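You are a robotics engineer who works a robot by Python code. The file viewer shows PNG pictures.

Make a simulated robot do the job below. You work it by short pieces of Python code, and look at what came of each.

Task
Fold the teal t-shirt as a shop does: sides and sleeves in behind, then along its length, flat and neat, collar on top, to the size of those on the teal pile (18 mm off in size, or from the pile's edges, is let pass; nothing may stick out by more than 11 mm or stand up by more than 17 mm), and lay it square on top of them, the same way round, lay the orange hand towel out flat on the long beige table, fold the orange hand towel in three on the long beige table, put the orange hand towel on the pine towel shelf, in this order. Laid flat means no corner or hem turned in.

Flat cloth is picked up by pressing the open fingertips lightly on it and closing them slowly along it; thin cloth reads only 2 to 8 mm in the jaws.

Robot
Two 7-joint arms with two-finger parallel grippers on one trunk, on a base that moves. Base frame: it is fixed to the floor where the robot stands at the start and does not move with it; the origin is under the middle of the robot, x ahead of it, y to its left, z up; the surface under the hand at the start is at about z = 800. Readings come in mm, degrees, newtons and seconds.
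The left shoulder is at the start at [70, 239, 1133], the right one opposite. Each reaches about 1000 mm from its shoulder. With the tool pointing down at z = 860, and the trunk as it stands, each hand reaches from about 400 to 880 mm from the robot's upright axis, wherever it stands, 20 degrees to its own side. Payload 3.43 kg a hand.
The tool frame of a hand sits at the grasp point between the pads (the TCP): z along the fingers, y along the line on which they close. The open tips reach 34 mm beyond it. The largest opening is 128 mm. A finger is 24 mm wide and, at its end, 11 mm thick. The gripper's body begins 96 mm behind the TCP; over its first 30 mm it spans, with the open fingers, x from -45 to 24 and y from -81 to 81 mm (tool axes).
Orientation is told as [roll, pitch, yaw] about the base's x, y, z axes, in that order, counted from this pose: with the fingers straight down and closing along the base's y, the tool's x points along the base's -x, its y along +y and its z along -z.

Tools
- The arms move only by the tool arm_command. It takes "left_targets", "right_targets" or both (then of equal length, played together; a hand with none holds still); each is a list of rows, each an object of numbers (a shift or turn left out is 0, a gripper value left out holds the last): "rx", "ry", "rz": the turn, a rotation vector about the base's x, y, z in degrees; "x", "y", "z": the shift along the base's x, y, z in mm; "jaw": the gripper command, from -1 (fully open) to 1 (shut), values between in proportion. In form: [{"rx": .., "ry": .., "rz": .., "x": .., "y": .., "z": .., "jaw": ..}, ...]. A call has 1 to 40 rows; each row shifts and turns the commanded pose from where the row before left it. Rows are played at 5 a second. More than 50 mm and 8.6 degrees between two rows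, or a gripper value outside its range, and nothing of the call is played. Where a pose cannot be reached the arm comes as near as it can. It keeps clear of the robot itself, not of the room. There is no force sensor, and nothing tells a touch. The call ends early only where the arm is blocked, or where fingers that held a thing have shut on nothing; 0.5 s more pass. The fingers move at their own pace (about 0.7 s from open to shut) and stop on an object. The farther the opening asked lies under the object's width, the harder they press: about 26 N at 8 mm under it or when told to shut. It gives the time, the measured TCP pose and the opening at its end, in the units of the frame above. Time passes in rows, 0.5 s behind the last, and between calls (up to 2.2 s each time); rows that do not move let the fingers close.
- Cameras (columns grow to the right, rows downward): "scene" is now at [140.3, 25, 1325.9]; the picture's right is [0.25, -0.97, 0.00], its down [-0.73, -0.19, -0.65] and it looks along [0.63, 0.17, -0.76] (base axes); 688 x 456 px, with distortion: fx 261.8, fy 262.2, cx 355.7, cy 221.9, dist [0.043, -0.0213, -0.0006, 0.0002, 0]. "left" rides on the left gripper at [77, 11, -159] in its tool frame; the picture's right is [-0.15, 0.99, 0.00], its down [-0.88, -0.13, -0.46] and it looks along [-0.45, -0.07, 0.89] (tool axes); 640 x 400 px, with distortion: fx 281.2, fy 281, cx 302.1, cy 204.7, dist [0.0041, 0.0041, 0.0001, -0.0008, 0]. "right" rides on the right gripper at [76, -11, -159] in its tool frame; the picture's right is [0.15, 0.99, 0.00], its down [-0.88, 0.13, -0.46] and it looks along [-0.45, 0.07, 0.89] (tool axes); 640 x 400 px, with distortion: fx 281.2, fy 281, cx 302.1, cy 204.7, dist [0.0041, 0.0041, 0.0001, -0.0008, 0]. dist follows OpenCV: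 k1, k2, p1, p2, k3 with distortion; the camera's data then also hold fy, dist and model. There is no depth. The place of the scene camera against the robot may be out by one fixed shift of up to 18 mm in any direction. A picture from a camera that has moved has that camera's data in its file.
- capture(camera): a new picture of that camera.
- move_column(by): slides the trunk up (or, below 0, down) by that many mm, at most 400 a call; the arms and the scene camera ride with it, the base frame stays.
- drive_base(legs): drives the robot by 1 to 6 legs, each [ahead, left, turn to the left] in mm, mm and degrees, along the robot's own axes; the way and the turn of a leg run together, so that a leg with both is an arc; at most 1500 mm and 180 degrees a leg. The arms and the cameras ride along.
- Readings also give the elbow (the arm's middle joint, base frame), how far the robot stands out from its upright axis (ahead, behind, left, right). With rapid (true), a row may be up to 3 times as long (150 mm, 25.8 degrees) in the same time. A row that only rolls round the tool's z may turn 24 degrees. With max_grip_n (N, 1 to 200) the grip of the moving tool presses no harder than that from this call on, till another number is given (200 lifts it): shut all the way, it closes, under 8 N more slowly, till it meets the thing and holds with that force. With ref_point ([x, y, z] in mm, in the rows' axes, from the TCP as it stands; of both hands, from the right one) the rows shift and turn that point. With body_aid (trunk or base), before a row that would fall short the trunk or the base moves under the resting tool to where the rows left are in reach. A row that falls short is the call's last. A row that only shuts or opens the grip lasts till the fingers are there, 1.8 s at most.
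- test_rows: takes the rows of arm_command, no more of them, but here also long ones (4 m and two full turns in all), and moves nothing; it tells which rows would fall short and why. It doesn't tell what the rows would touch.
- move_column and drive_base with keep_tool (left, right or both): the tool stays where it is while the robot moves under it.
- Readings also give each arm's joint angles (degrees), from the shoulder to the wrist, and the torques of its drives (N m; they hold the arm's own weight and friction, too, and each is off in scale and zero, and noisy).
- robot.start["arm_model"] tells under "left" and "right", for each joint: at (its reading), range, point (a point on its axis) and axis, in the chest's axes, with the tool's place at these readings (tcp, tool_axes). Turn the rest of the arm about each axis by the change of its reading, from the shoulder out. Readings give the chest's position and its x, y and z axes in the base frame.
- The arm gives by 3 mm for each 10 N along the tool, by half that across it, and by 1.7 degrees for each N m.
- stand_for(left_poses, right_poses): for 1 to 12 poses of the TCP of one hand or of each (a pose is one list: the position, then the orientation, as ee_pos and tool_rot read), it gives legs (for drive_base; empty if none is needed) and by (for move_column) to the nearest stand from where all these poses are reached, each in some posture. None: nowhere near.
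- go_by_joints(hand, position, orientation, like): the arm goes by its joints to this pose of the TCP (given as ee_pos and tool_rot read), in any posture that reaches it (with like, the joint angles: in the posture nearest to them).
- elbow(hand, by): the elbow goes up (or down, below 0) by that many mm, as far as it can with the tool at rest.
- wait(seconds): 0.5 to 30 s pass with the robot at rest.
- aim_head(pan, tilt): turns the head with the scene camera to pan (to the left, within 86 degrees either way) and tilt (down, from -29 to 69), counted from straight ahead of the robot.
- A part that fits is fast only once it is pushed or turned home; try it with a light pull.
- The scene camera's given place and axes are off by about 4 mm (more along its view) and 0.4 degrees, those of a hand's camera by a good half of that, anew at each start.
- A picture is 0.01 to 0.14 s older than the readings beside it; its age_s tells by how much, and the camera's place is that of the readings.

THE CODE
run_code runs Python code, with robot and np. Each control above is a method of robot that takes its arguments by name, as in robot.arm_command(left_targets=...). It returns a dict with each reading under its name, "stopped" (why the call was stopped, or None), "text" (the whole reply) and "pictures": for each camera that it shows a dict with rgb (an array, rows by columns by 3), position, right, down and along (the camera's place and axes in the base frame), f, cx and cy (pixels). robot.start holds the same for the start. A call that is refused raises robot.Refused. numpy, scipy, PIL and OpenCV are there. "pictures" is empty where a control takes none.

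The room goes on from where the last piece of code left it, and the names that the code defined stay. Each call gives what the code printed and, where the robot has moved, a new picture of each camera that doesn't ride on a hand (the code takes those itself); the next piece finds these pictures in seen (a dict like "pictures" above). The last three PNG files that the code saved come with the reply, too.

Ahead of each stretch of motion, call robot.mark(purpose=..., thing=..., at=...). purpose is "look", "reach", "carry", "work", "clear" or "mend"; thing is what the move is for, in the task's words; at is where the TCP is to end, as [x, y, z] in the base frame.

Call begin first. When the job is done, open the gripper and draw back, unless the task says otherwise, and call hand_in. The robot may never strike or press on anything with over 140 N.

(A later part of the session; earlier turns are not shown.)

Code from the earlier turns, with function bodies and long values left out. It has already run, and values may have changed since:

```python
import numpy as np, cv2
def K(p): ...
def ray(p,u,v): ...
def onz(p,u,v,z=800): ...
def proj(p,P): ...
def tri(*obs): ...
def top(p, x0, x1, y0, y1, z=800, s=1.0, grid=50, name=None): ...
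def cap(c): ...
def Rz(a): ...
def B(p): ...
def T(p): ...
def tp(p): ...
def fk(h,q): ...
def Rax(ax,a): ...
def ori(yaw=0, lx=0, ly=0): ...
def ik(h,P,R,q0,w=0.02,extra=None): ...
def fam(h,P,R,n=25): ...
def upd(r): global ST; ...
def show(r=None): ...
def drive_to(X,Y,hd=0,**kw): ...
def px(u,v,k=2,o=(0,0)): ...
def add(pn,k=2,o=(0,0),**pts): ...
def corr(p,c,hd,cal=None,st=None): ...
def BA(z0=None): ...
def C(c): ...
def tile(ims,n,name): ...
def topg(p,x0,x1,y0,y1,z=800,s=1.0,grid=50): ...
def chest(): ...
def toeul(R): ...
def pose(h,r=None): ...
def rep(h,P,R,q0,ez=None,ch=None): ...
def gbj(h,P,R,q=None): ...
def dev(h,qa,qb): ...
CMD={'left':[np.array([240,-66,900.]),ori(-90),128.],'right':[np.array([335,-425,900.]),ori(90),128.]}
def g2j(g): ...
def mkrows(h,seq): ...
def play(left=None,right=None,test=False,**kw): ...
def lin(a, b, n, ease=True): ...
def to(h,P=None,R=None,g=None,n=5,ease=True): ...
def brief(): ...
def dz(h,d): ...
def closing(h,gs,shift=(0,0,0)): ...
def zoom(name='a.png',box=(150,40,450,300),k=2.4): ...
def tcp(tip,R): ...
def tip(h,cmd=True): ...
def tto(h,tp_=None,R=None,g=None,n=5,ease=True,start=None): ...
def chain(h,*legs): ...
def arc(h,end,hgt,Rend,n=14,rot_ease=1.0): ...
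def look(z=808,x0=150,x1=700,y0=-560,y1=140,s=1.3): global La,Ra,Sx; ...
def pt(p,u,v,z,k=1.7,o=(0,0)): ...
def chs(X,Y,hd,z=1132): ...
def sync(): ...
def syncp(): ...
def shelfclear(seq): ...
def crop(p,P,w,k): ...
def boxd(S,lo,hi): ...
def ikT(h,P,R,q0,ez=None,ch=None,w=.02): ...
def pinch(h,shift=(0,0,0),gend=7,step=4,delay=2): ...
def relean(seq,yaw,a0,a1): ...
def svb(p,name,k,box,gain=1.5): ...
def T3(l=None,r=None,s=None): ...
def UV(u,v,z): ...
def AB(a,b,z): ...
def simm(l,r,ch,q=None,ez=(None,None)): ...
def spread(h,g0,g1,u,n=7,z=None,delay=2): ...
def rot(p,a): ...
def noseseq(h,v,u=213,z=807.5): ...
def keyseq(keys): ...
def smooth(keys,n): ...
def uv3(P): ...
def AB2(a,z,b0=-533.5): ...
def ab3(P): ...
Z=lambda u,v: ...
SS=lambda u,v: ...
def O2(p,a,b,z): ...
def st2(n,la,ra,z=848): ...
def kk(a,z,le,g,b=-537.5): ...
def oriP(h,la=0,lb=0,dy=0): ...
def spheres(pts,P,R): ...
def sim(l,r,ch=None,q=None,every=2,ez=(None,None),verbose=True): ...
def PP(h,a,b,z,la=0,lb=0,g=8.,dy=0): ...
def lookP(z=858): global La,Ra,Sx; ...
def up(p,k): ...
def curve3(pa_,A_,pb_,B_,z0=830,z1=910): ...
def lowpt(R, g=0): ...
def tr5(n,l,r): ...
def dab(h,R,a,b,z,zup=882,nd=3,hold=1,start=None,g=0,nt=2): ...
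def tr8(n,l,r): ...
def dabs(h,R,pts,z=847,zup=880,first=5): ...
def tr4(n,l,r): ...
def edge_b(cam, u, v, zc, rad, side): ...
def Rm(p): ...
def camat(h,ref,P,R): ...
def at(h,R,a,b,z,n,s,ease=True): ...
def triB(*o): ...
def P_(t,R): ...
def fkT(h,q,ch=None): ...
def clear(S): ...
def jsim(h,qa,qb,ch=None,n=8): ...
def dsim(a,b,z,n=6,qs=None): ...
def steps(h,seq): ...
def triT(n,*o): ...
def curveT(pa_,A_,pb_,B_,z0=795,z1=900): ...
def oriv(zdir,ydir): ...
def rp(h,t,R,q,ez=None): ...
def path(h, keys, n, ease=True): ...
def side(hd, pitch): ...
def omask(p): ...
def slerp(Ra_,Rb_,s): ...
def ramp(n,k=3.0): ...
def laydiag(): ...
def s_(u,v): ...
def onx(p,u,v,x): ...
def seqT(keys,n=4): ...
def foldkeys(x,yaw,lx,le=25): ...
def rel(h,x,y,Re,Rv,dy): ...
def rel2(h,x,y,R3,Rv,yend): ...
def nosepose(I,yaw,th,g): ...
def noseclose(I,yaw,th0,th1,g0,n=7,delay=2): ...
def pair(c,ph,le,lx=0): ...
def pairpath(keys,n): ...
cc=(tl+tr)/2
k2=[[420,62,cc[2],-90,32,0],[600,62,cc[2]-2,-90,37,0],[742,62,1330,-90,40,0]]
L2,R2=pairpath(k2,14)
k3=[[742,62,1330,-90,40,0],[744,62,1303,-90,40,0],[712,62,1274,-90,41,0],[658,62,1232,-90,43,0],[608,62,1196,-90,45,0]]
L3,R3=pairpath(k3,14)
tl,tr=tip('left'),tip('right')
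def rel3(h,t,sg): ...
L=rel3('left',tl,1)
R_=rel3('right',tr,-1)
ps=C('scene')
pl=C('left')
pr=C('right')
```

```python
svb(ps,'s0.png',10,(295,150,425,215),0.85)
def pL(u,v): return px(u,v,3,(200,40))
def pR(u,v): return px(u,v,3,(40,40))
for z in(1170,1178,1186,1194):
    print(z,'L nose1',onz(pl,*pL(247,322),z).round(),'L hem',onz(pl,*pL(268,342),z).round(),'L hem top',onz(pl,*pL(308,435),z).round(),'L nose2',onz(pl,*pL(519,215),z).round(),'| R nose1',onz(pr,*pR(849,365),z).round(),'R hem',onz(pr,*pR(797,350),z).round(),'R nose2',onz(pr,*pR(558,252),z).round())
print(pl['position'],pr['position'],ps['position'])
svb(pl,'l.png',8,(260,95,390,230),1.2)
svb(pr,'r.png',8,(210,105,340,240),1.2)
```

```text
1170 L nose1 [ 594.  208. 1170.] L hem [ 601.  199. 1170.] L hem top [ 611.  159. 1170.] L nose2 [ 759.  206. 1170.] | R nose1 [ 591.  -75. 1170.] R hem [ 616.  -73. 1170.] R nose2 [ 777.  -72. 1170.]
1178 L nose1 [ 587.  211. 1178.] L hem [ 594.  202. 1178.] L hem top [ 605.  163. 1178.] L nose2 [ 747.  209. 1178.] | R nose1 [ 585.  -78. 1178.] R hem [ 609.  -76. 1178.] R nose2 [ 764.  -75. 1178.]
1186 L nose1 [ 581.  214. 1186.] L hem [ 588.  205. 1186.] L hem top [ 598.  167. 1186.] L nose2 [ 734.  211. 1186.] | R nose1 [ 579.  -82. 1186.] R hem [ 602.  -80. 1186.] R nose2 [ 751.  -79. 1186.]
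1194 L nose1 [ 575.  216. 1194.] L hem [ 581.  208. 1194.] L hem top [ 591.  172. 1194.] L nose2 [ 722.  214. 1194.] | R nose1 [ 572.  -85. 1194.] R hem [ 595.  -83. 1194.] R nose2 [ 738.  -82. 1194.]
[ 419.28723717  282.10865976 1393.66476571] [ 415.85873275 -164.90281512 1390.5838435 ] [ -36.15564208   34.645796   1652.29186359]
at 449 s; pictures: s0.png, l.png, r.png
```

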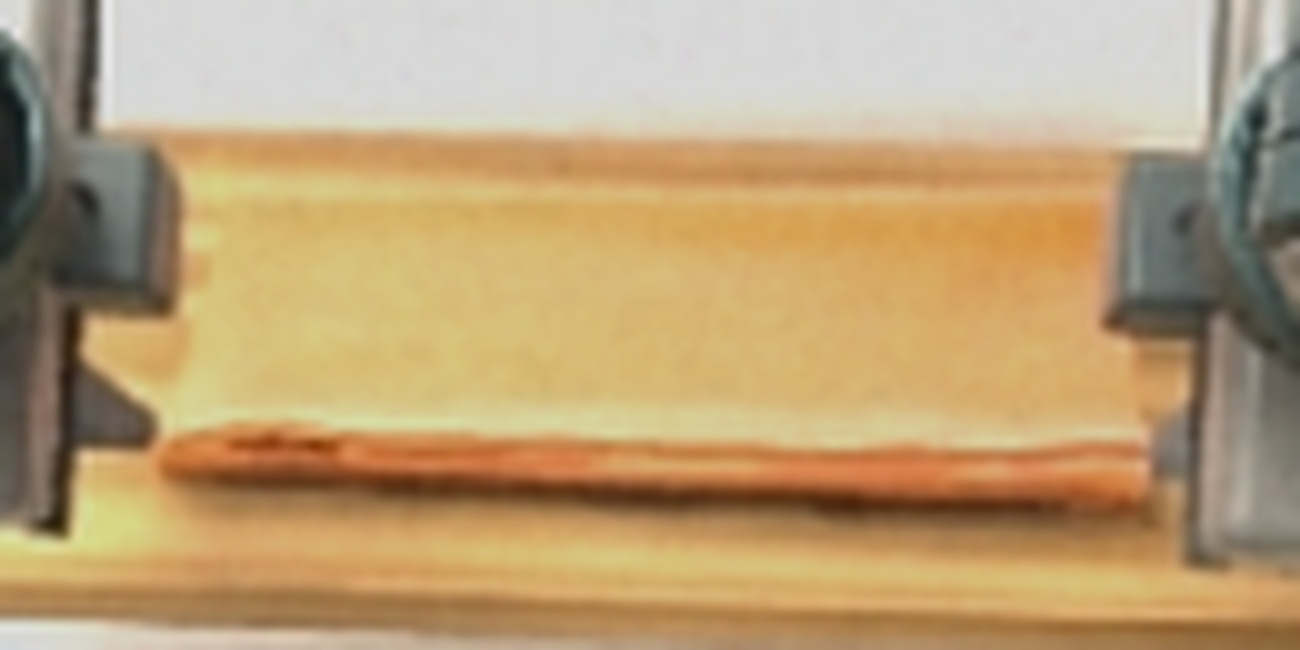

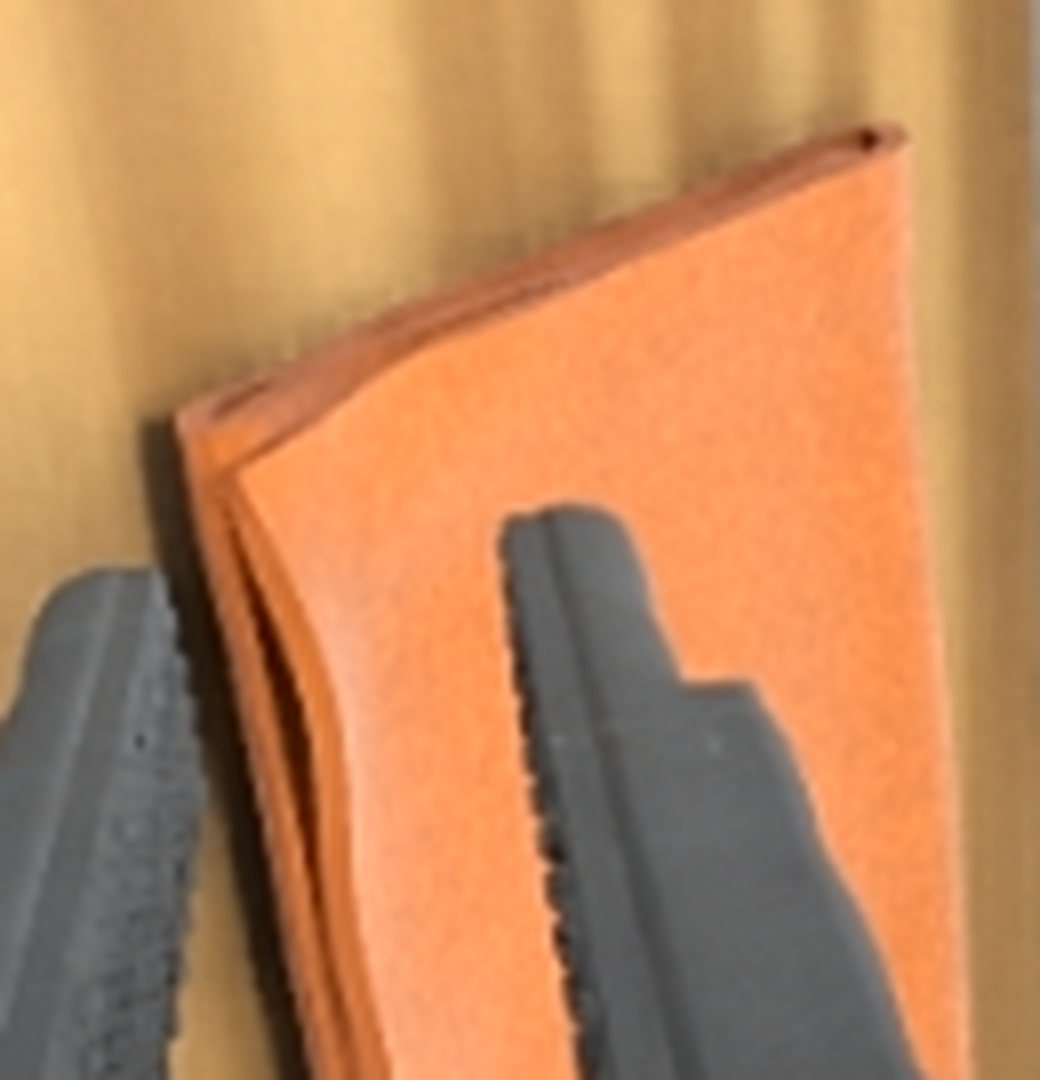

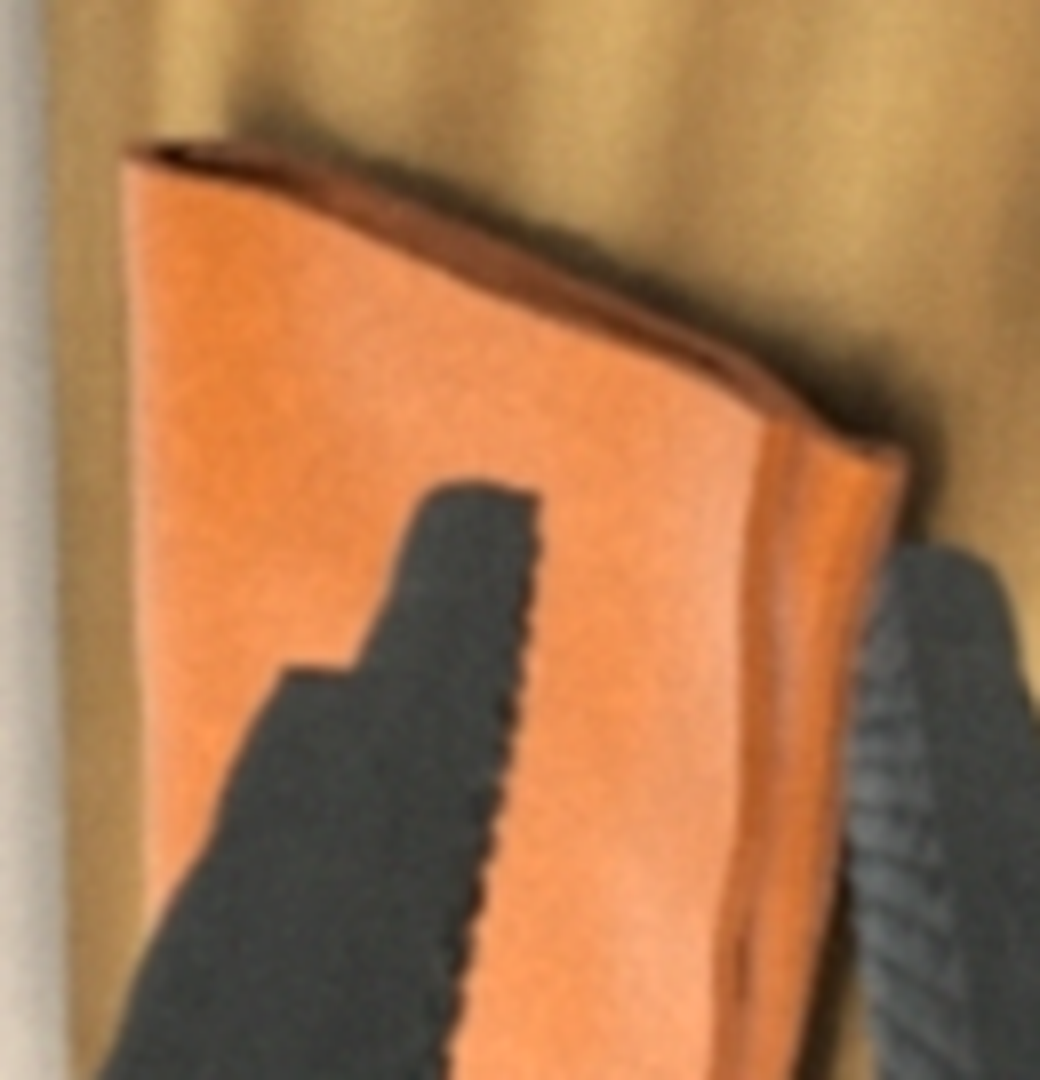

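```python
def pS(u,v): return px(u,v,10,(295,150))
triT('L hem top',(pl,*px(350,740,8,(260,95))),(ps,*pS(280,424)))
triT('L nose1',(pl,*px(180,420,8,(260,95))),(ps,*pS(162,462)))
triT('L nose2',(pl,*px(905,135,8,(260,95))),(ps,*pS(215,180)))
triT('R hem',(pr,*px(765,420,8,(210,105))),(ps,*pS(1135,438)))
print(proj(ps,np.array([[547,60,1166.],[801,60,1166]])), [pS(650,612),pS(650,138)])
svb(ps,'s0.png',9,(485,235,600,330),1.0)
top(ps,400,760,-780,-420,z=860,s=3,grid=20,name='t.png')
```

```text
L hem top [ 586.9  171.9 1198.2] [[-0.9, -0.2], [0.1, -0.3]]
L nose1 [ 587.7  210.5 1179.7] [[1.4, 0.5], [-0.2, 0.4]]
L nose2 [ 720.2  214.5 1196.9] [[1.0, -0.0], [-0.0, 0.4]]
R hem [ 599.2  -79.8 1190.5] [[-1.1, 0.3], [0.1, 0.3]]
[[359.97588849 209.96136702]
 [363.24115485 164.77092924]] [(359.55, 210.75), (359.55, 163.35)]
at 449 s; pictures: s0.png, t.png
```

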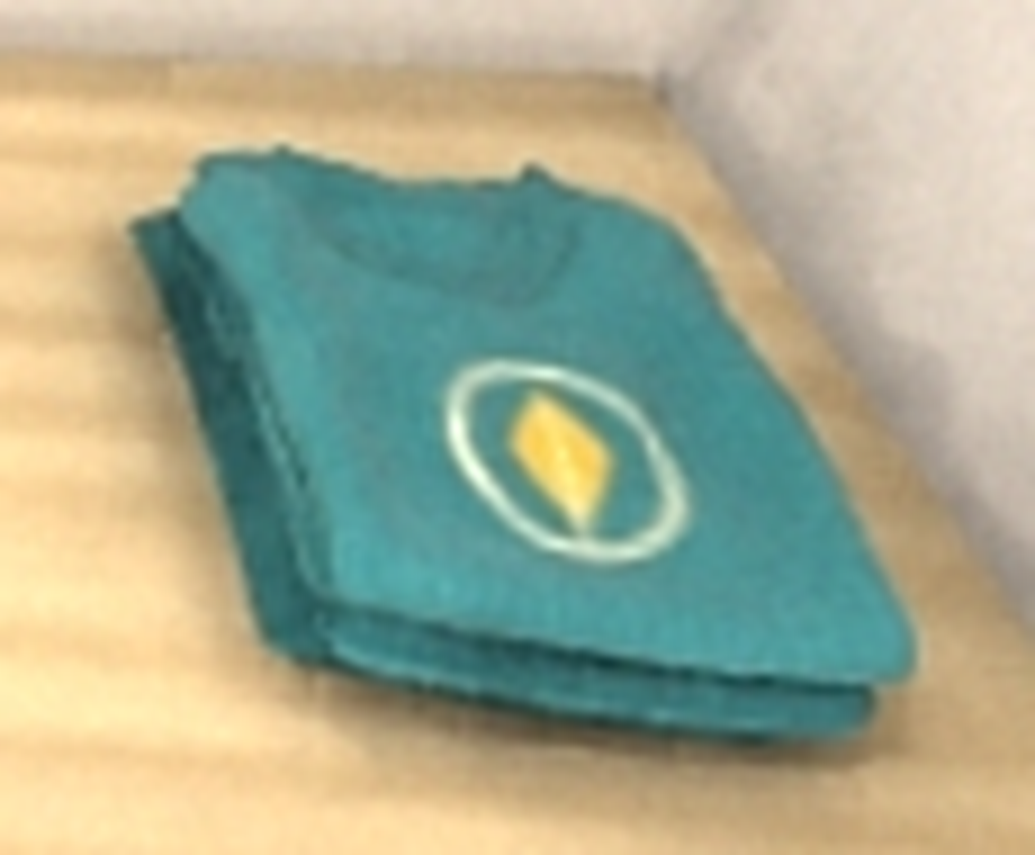

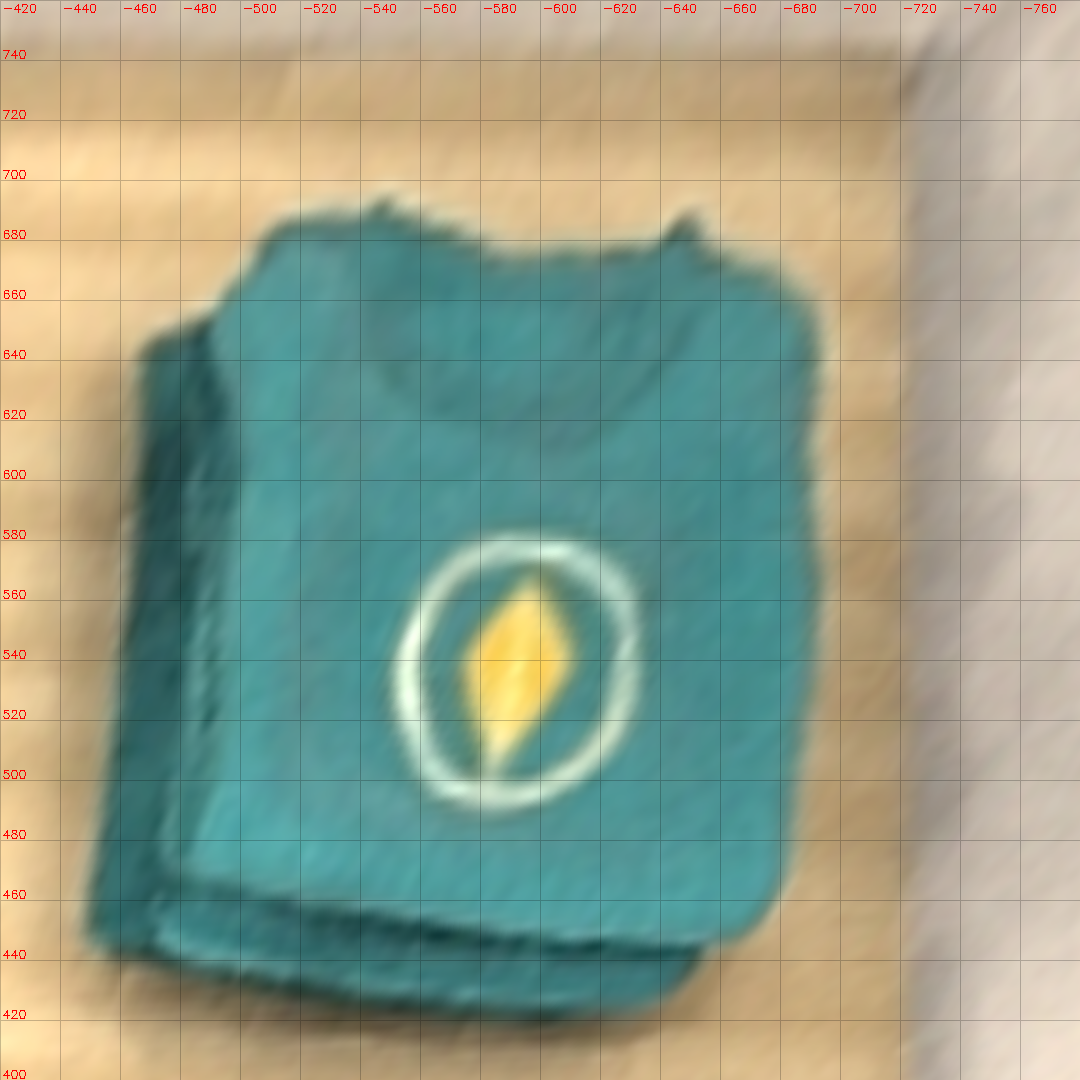

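```python
(_,RLp,_),(_,RRp,_)=pair([0,0,0],-90,20)
o=np.array([19.3,0,7.0])
robot.mark(purpose='work',thing='orange hand towel',at=B(tcp(np.array([594,172,1180.5])+o,RLp)).tolist())
def smooth(h,y,R,x1):
    a=path(h,[(np.array([x1+18,y,1222])+o,R,30),(np.array([x1+26,y,1186])+o,R,30)],8)
    sv=CMD[h];CMD[h]=list(a[-1])
    b=chain(h,dict(tp_=np.array([x1+2,y,1181.5])+o,n=3,ease=False),dict(tp_=np.array([x1,y,1180])+o,n=2),dict(tp_=np.array([x1-12,y,1228])+o,n=3))
    CMD[h]=sv; return a+b
L=smooth('left',172,RLp,594); R_=smooth('right',-45,RRp,600)
print(steps('left',L),steps('right',R_)); sim(L,R_,every=3)
r=play(L,R_,test=True)
```

```text
(np.float64(26.7), np.float64(6.7)) (np.float64(27.8), np.float64(6.7))
0  l q[108, 35, -115, 113, 52, -65, 0] e0 el[248, 500, 1547] r q[87, 32, -87, 110, 46, -83, -9] e0 el[272, -400, 1432] rw/bw/shelf/arms/table [327, 255, 89, 188, 483]
3  l q[103, 26, -106, 86, 79, -67, -27] e0 el[284, 439, 1530] r q[88, 21, -82, 82, 65, -84, -29] e0 el[303, -324, 1441] rw/bw/shelf/arms/table [396, 176, 88, 135, 511]
6  l q[99, 21, -105, 71, 85, -69, -38] e0 el[302, 402, 1502] r q[87, 15, -82, 66, 69, -83, -38] e0 el[313, -283, 1429] rw/bw/shelf/arms/table [434, 132, 54, 125, 487]
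9  l q[98, 22, -106, 76, 84, -68, -35] e0 el[299, 412, 1498] r q[86, 17, -82, 71, 68, -83, -35] e0 el[310, -295, 1420] rw/bw/shelf/arms/table [423, 147, 40, 125, 473]
12  l q[98, 23, -106, 78, 83, -68, -33] e0 el[297, 418, 1498] r q[85, 18, -82, 74, 67, -83, -33] e0 el[308, -302, 1417] rw/bw/shelf/arms/table [416, 157, 37, 125, 470]
15  l q[102, 24, -105, 81, 85, -71, -32] e0 el[289, 426, 1526] r q[89, 19, -81, 77, 70, -87, -32] e0 el[308, -308, 1443] rw/bw/shelf/arms/table [410, 169, 85, 125, 518]
every row is in reach
at 449 s; pictures: scene
```

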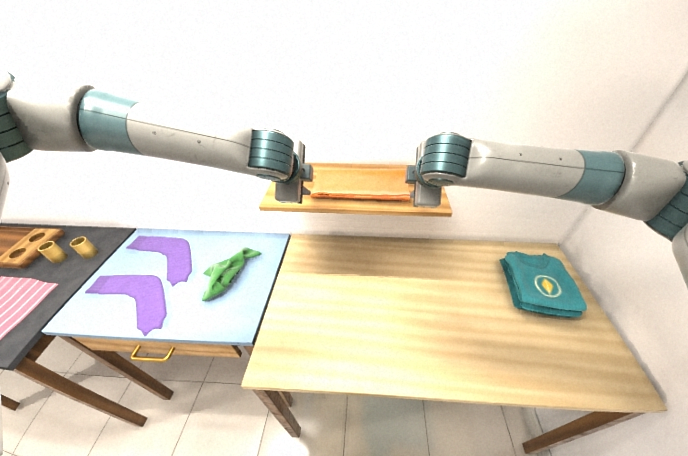

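```python
r=play(L,R_); brief()
ps=C('scene'); pl=C('left'); pr=C('right')
svb(pl,'l.png',3,(150,20,550,280),1.2)
svb(pr,'r.png',3,(70,20,470,280),1.2)
svb(ps,'s0.png',10,(295,150,425,215),0.85)
```

```text
left [ 589.9  171.5 1267.7] d [ 0.3 -0.5  0.8] rot err [0.1 0.2 0.1] gap 29.4 elb [ 282.  421. 1552.] q [ 106.   23. -111.   82.   90.  -67.  -32.] tq [29.3, -0.91, 7.81, -2.69, -0.3, 0.01, -0.05]
right [ 595.7  -45.2 1267.4] d [ 0.  -0.2  0.5] rot err [ 0.1 -0.1 -0.1] gap 30.4 elb [ 302. -313. 1456.] q [ 90.  20. -84.  78.  72. -86. -31.] tq [29.4, -0.29, 8.68, -0.21, -0.3, -0.09, -0.06]
t 452.9 chest [-173.8   41.  1449. ]
at 453 s; pictures: scene, l.png, r.png, s0.png
```

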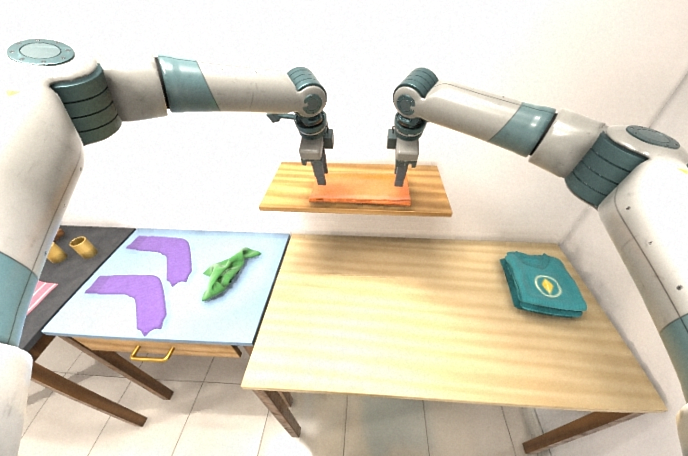

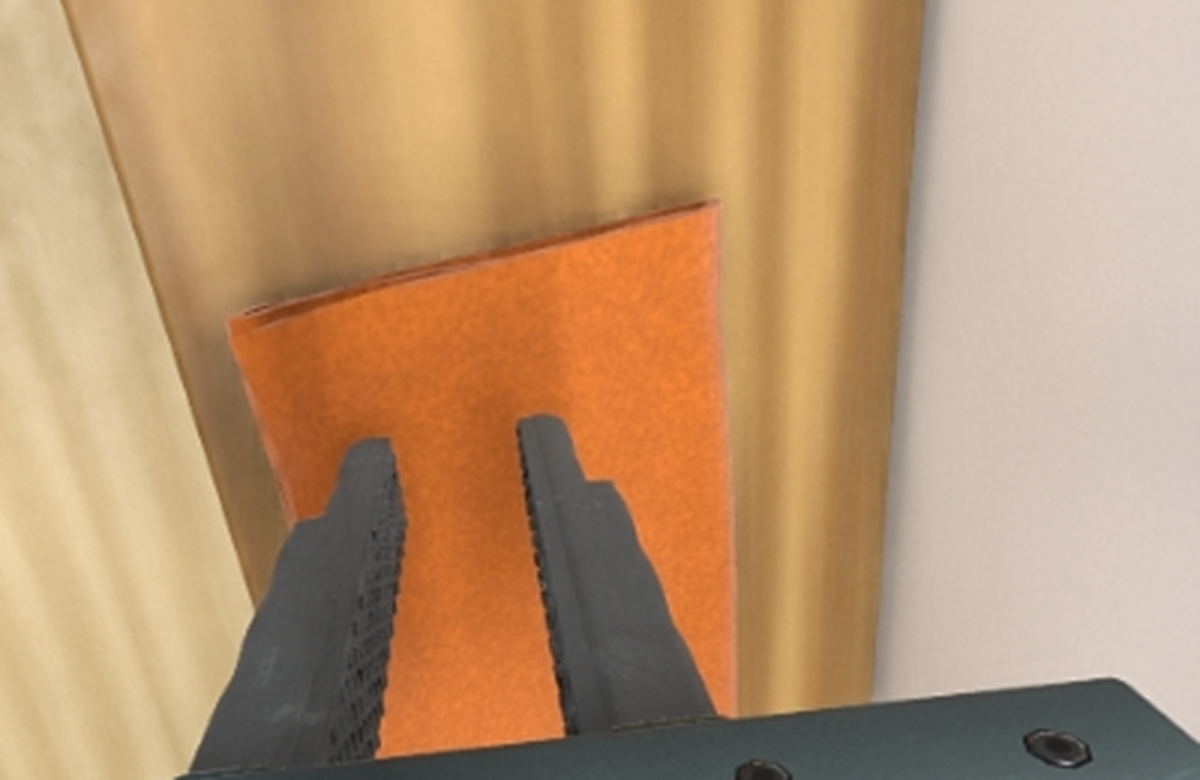

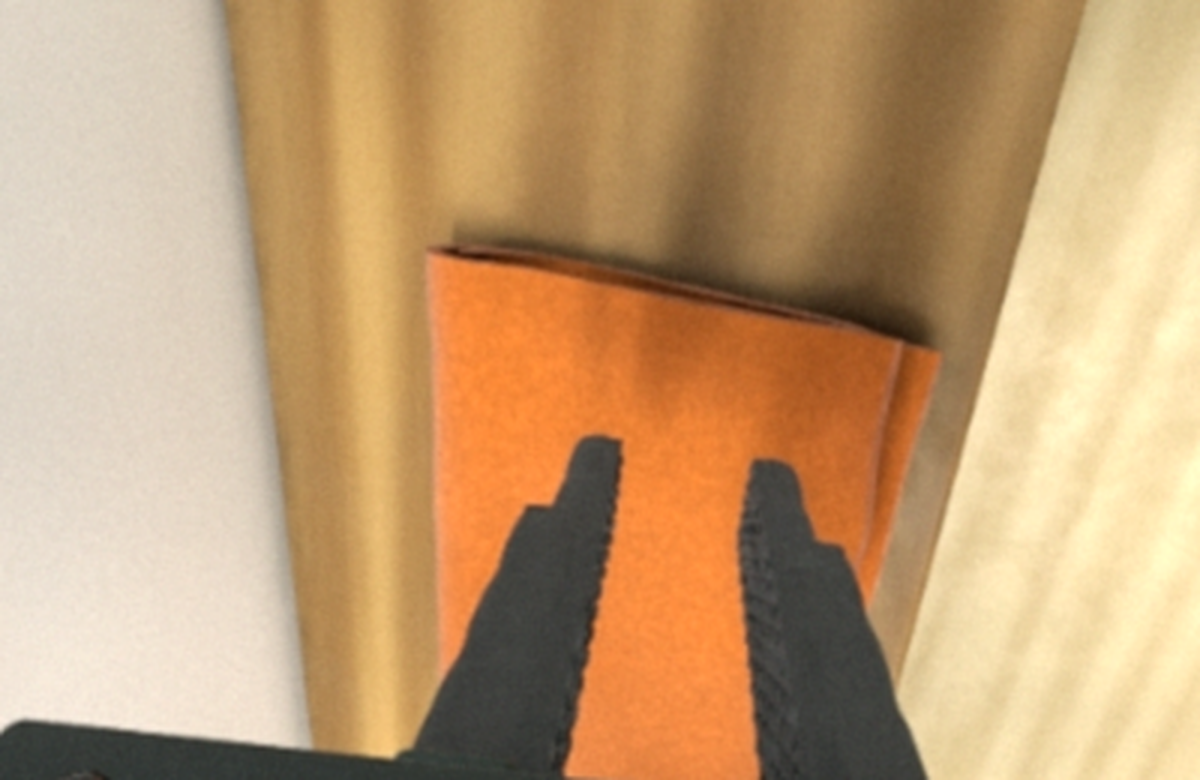

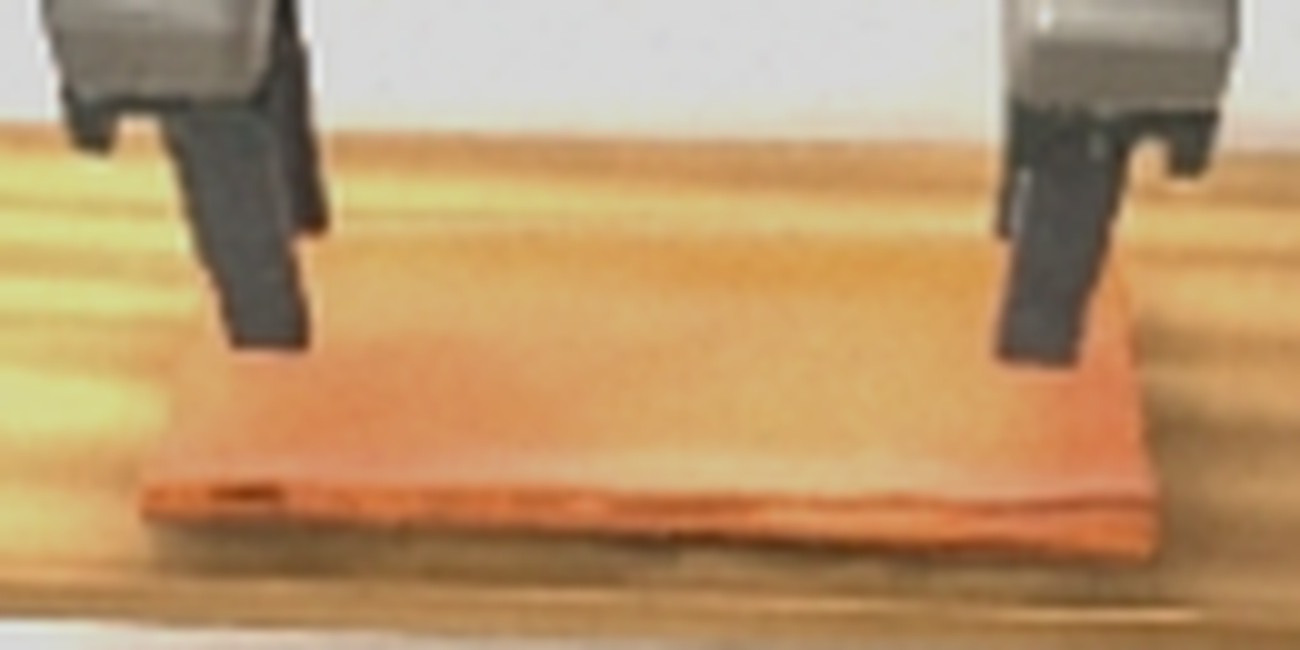

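```python
for z in(1172,1178): print(z,'L nose1',onz(pl,*px(228,320,3,(150,20)),z).round(),'L nose2',onz(pl,*px(718,202,3,(150,20)),z).round(),'R nose1',onz(pr,*px(940,352,3,(70,20)),z).round(),'R nose2',onz(pr,*px(428,249,3,(70,20)),z).round())
print('shelf front',onz(pl,*px(178,360,3,(150,20)),1166).round(),onz(pr,*px(988,360,3,(70,20)),1166).round())
tl,tr=tip('left'),tip('right')
(_,RLf,_),(_,RRf,_)=pair([0,0,0],-90,25)
el,er=np.array([400,300,1250.]),np.array([400,-200,1250.])
robot.mark(purpose='clear',thing='orange hand towel',at=B(tcp(el,RLf)).tolist())
L=path('left',[(tl+[-70,40,22],RLf,50),(el,RLf,128)],10); R_=path('right',[(tr+[-70,-45,22],RRf,50),(er,RRf,128)],10)
print(steps('left',L),steps('right',R_)); sim(L,R_,verbose=False)
r=play(L,R_); brief()
ps=C('scene')
svb(ps,'s0.png',6,(250,140,470,230),0.9)
top(ps,500,830,-250,400,z=1178,s=2,grid=50,name='t.png')
svb(ps,'s1.png',2,(0,0,688,456),1.0)
```

```text
1172 L nose1 [ 562.  209. 1172.] L nose2 [ 721.  211. 1172.] R nose1 [ 559.  -77. 1172.] R nose2 [ 730.  -79. 1172.]
1178 L nose1 [ 561.  210. 1178.] L nose2 [ 717.  212. 1178.] R nose1 [ 559.  -79. 1178.] R nose2 [ 725.  -80. 1178.]
shelf front [ 545.  200. 1166.] [ 546.  -76. 1166.]
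(np.float64(31.1), np.float64(1.9)) (np.float64(33.6), np.float64(2.0))
min rw/bw/shelf/arms/table [217. 180.  89. 135. 520.]
left [ 386.6  299.2 1281.8] d [ 1.  -0.8  1. ] rot err [-0.   0.4  0. ] gap 127.4 elb [ 149.  601. 1568.] q [ 117.   53. -116.  129.   76.  -71.  -12.] tq [18.3, -5.13, 7.35, -1.23, -0.5, -0.01, -0.08]
right [ 385.3 -200.6 1281.6] d [-0.4 -0.6  0.8] rot err [ 0.3 -0.2  0.1] gap 128.0 elb [ 173. -520. 1456.] q [ 90.  53. -82. 130.  71. -90. -13.] tq [19.73, 0.66, 8.19, -0.76, -0.45, -0.19, -0.06]
t 455.6 chest [-176.    41.1 1449.9]
at 456 s; pictures: scene, s0.png, t.png, s1.png
```

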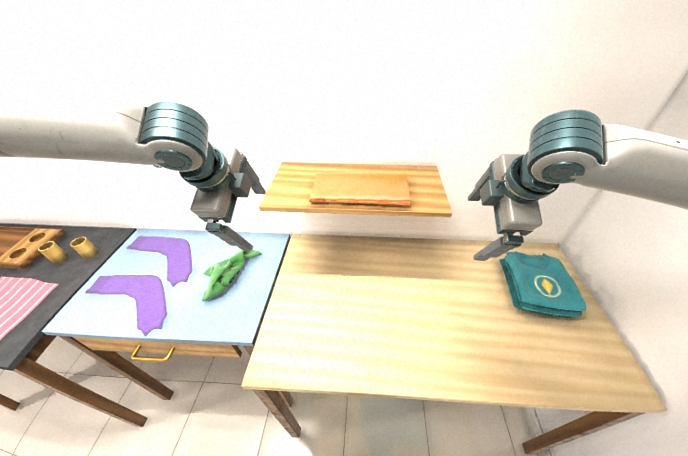

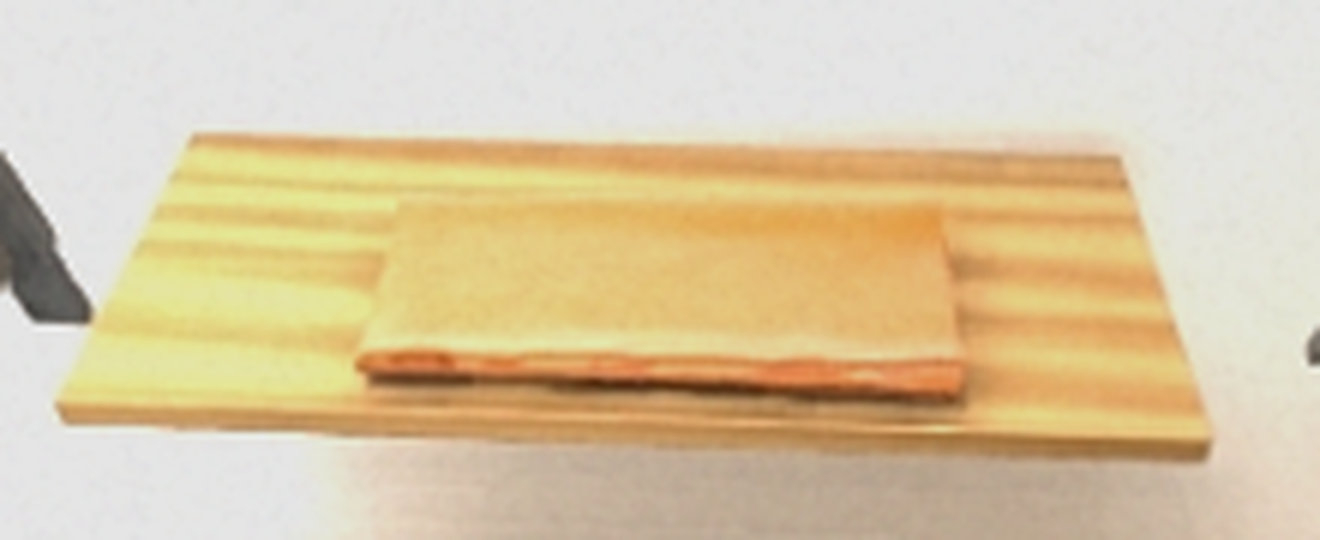

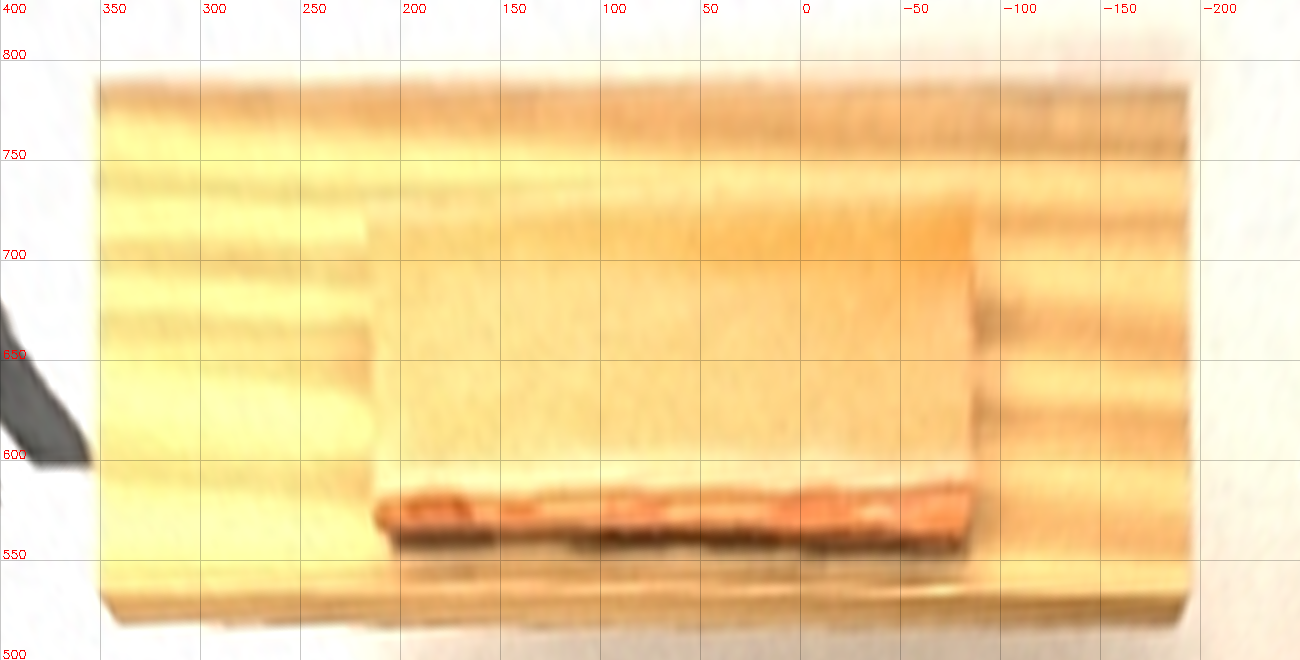

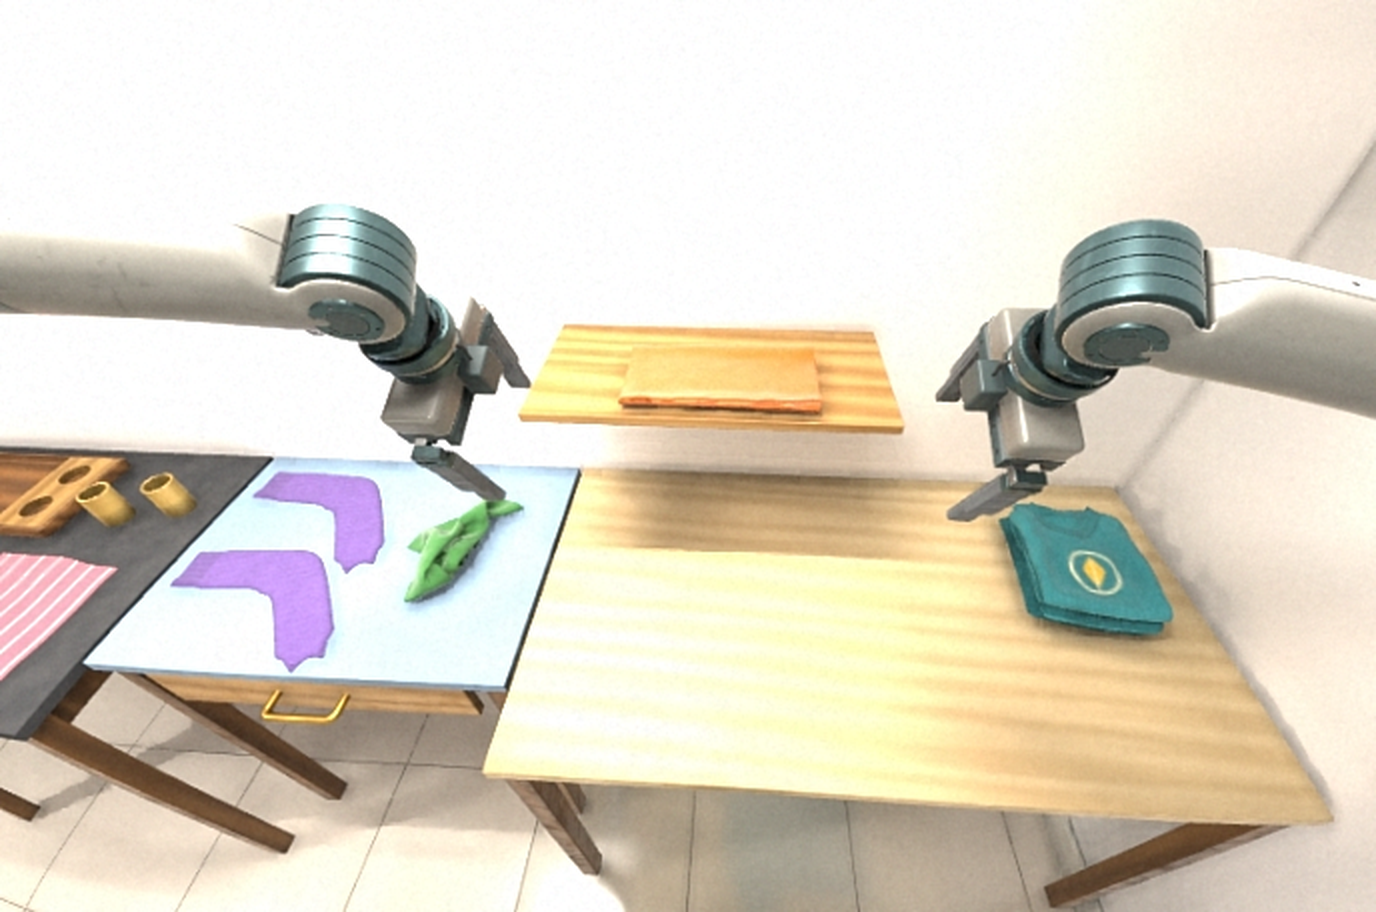

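Request:
hand_in()

```text
Handed in.
```

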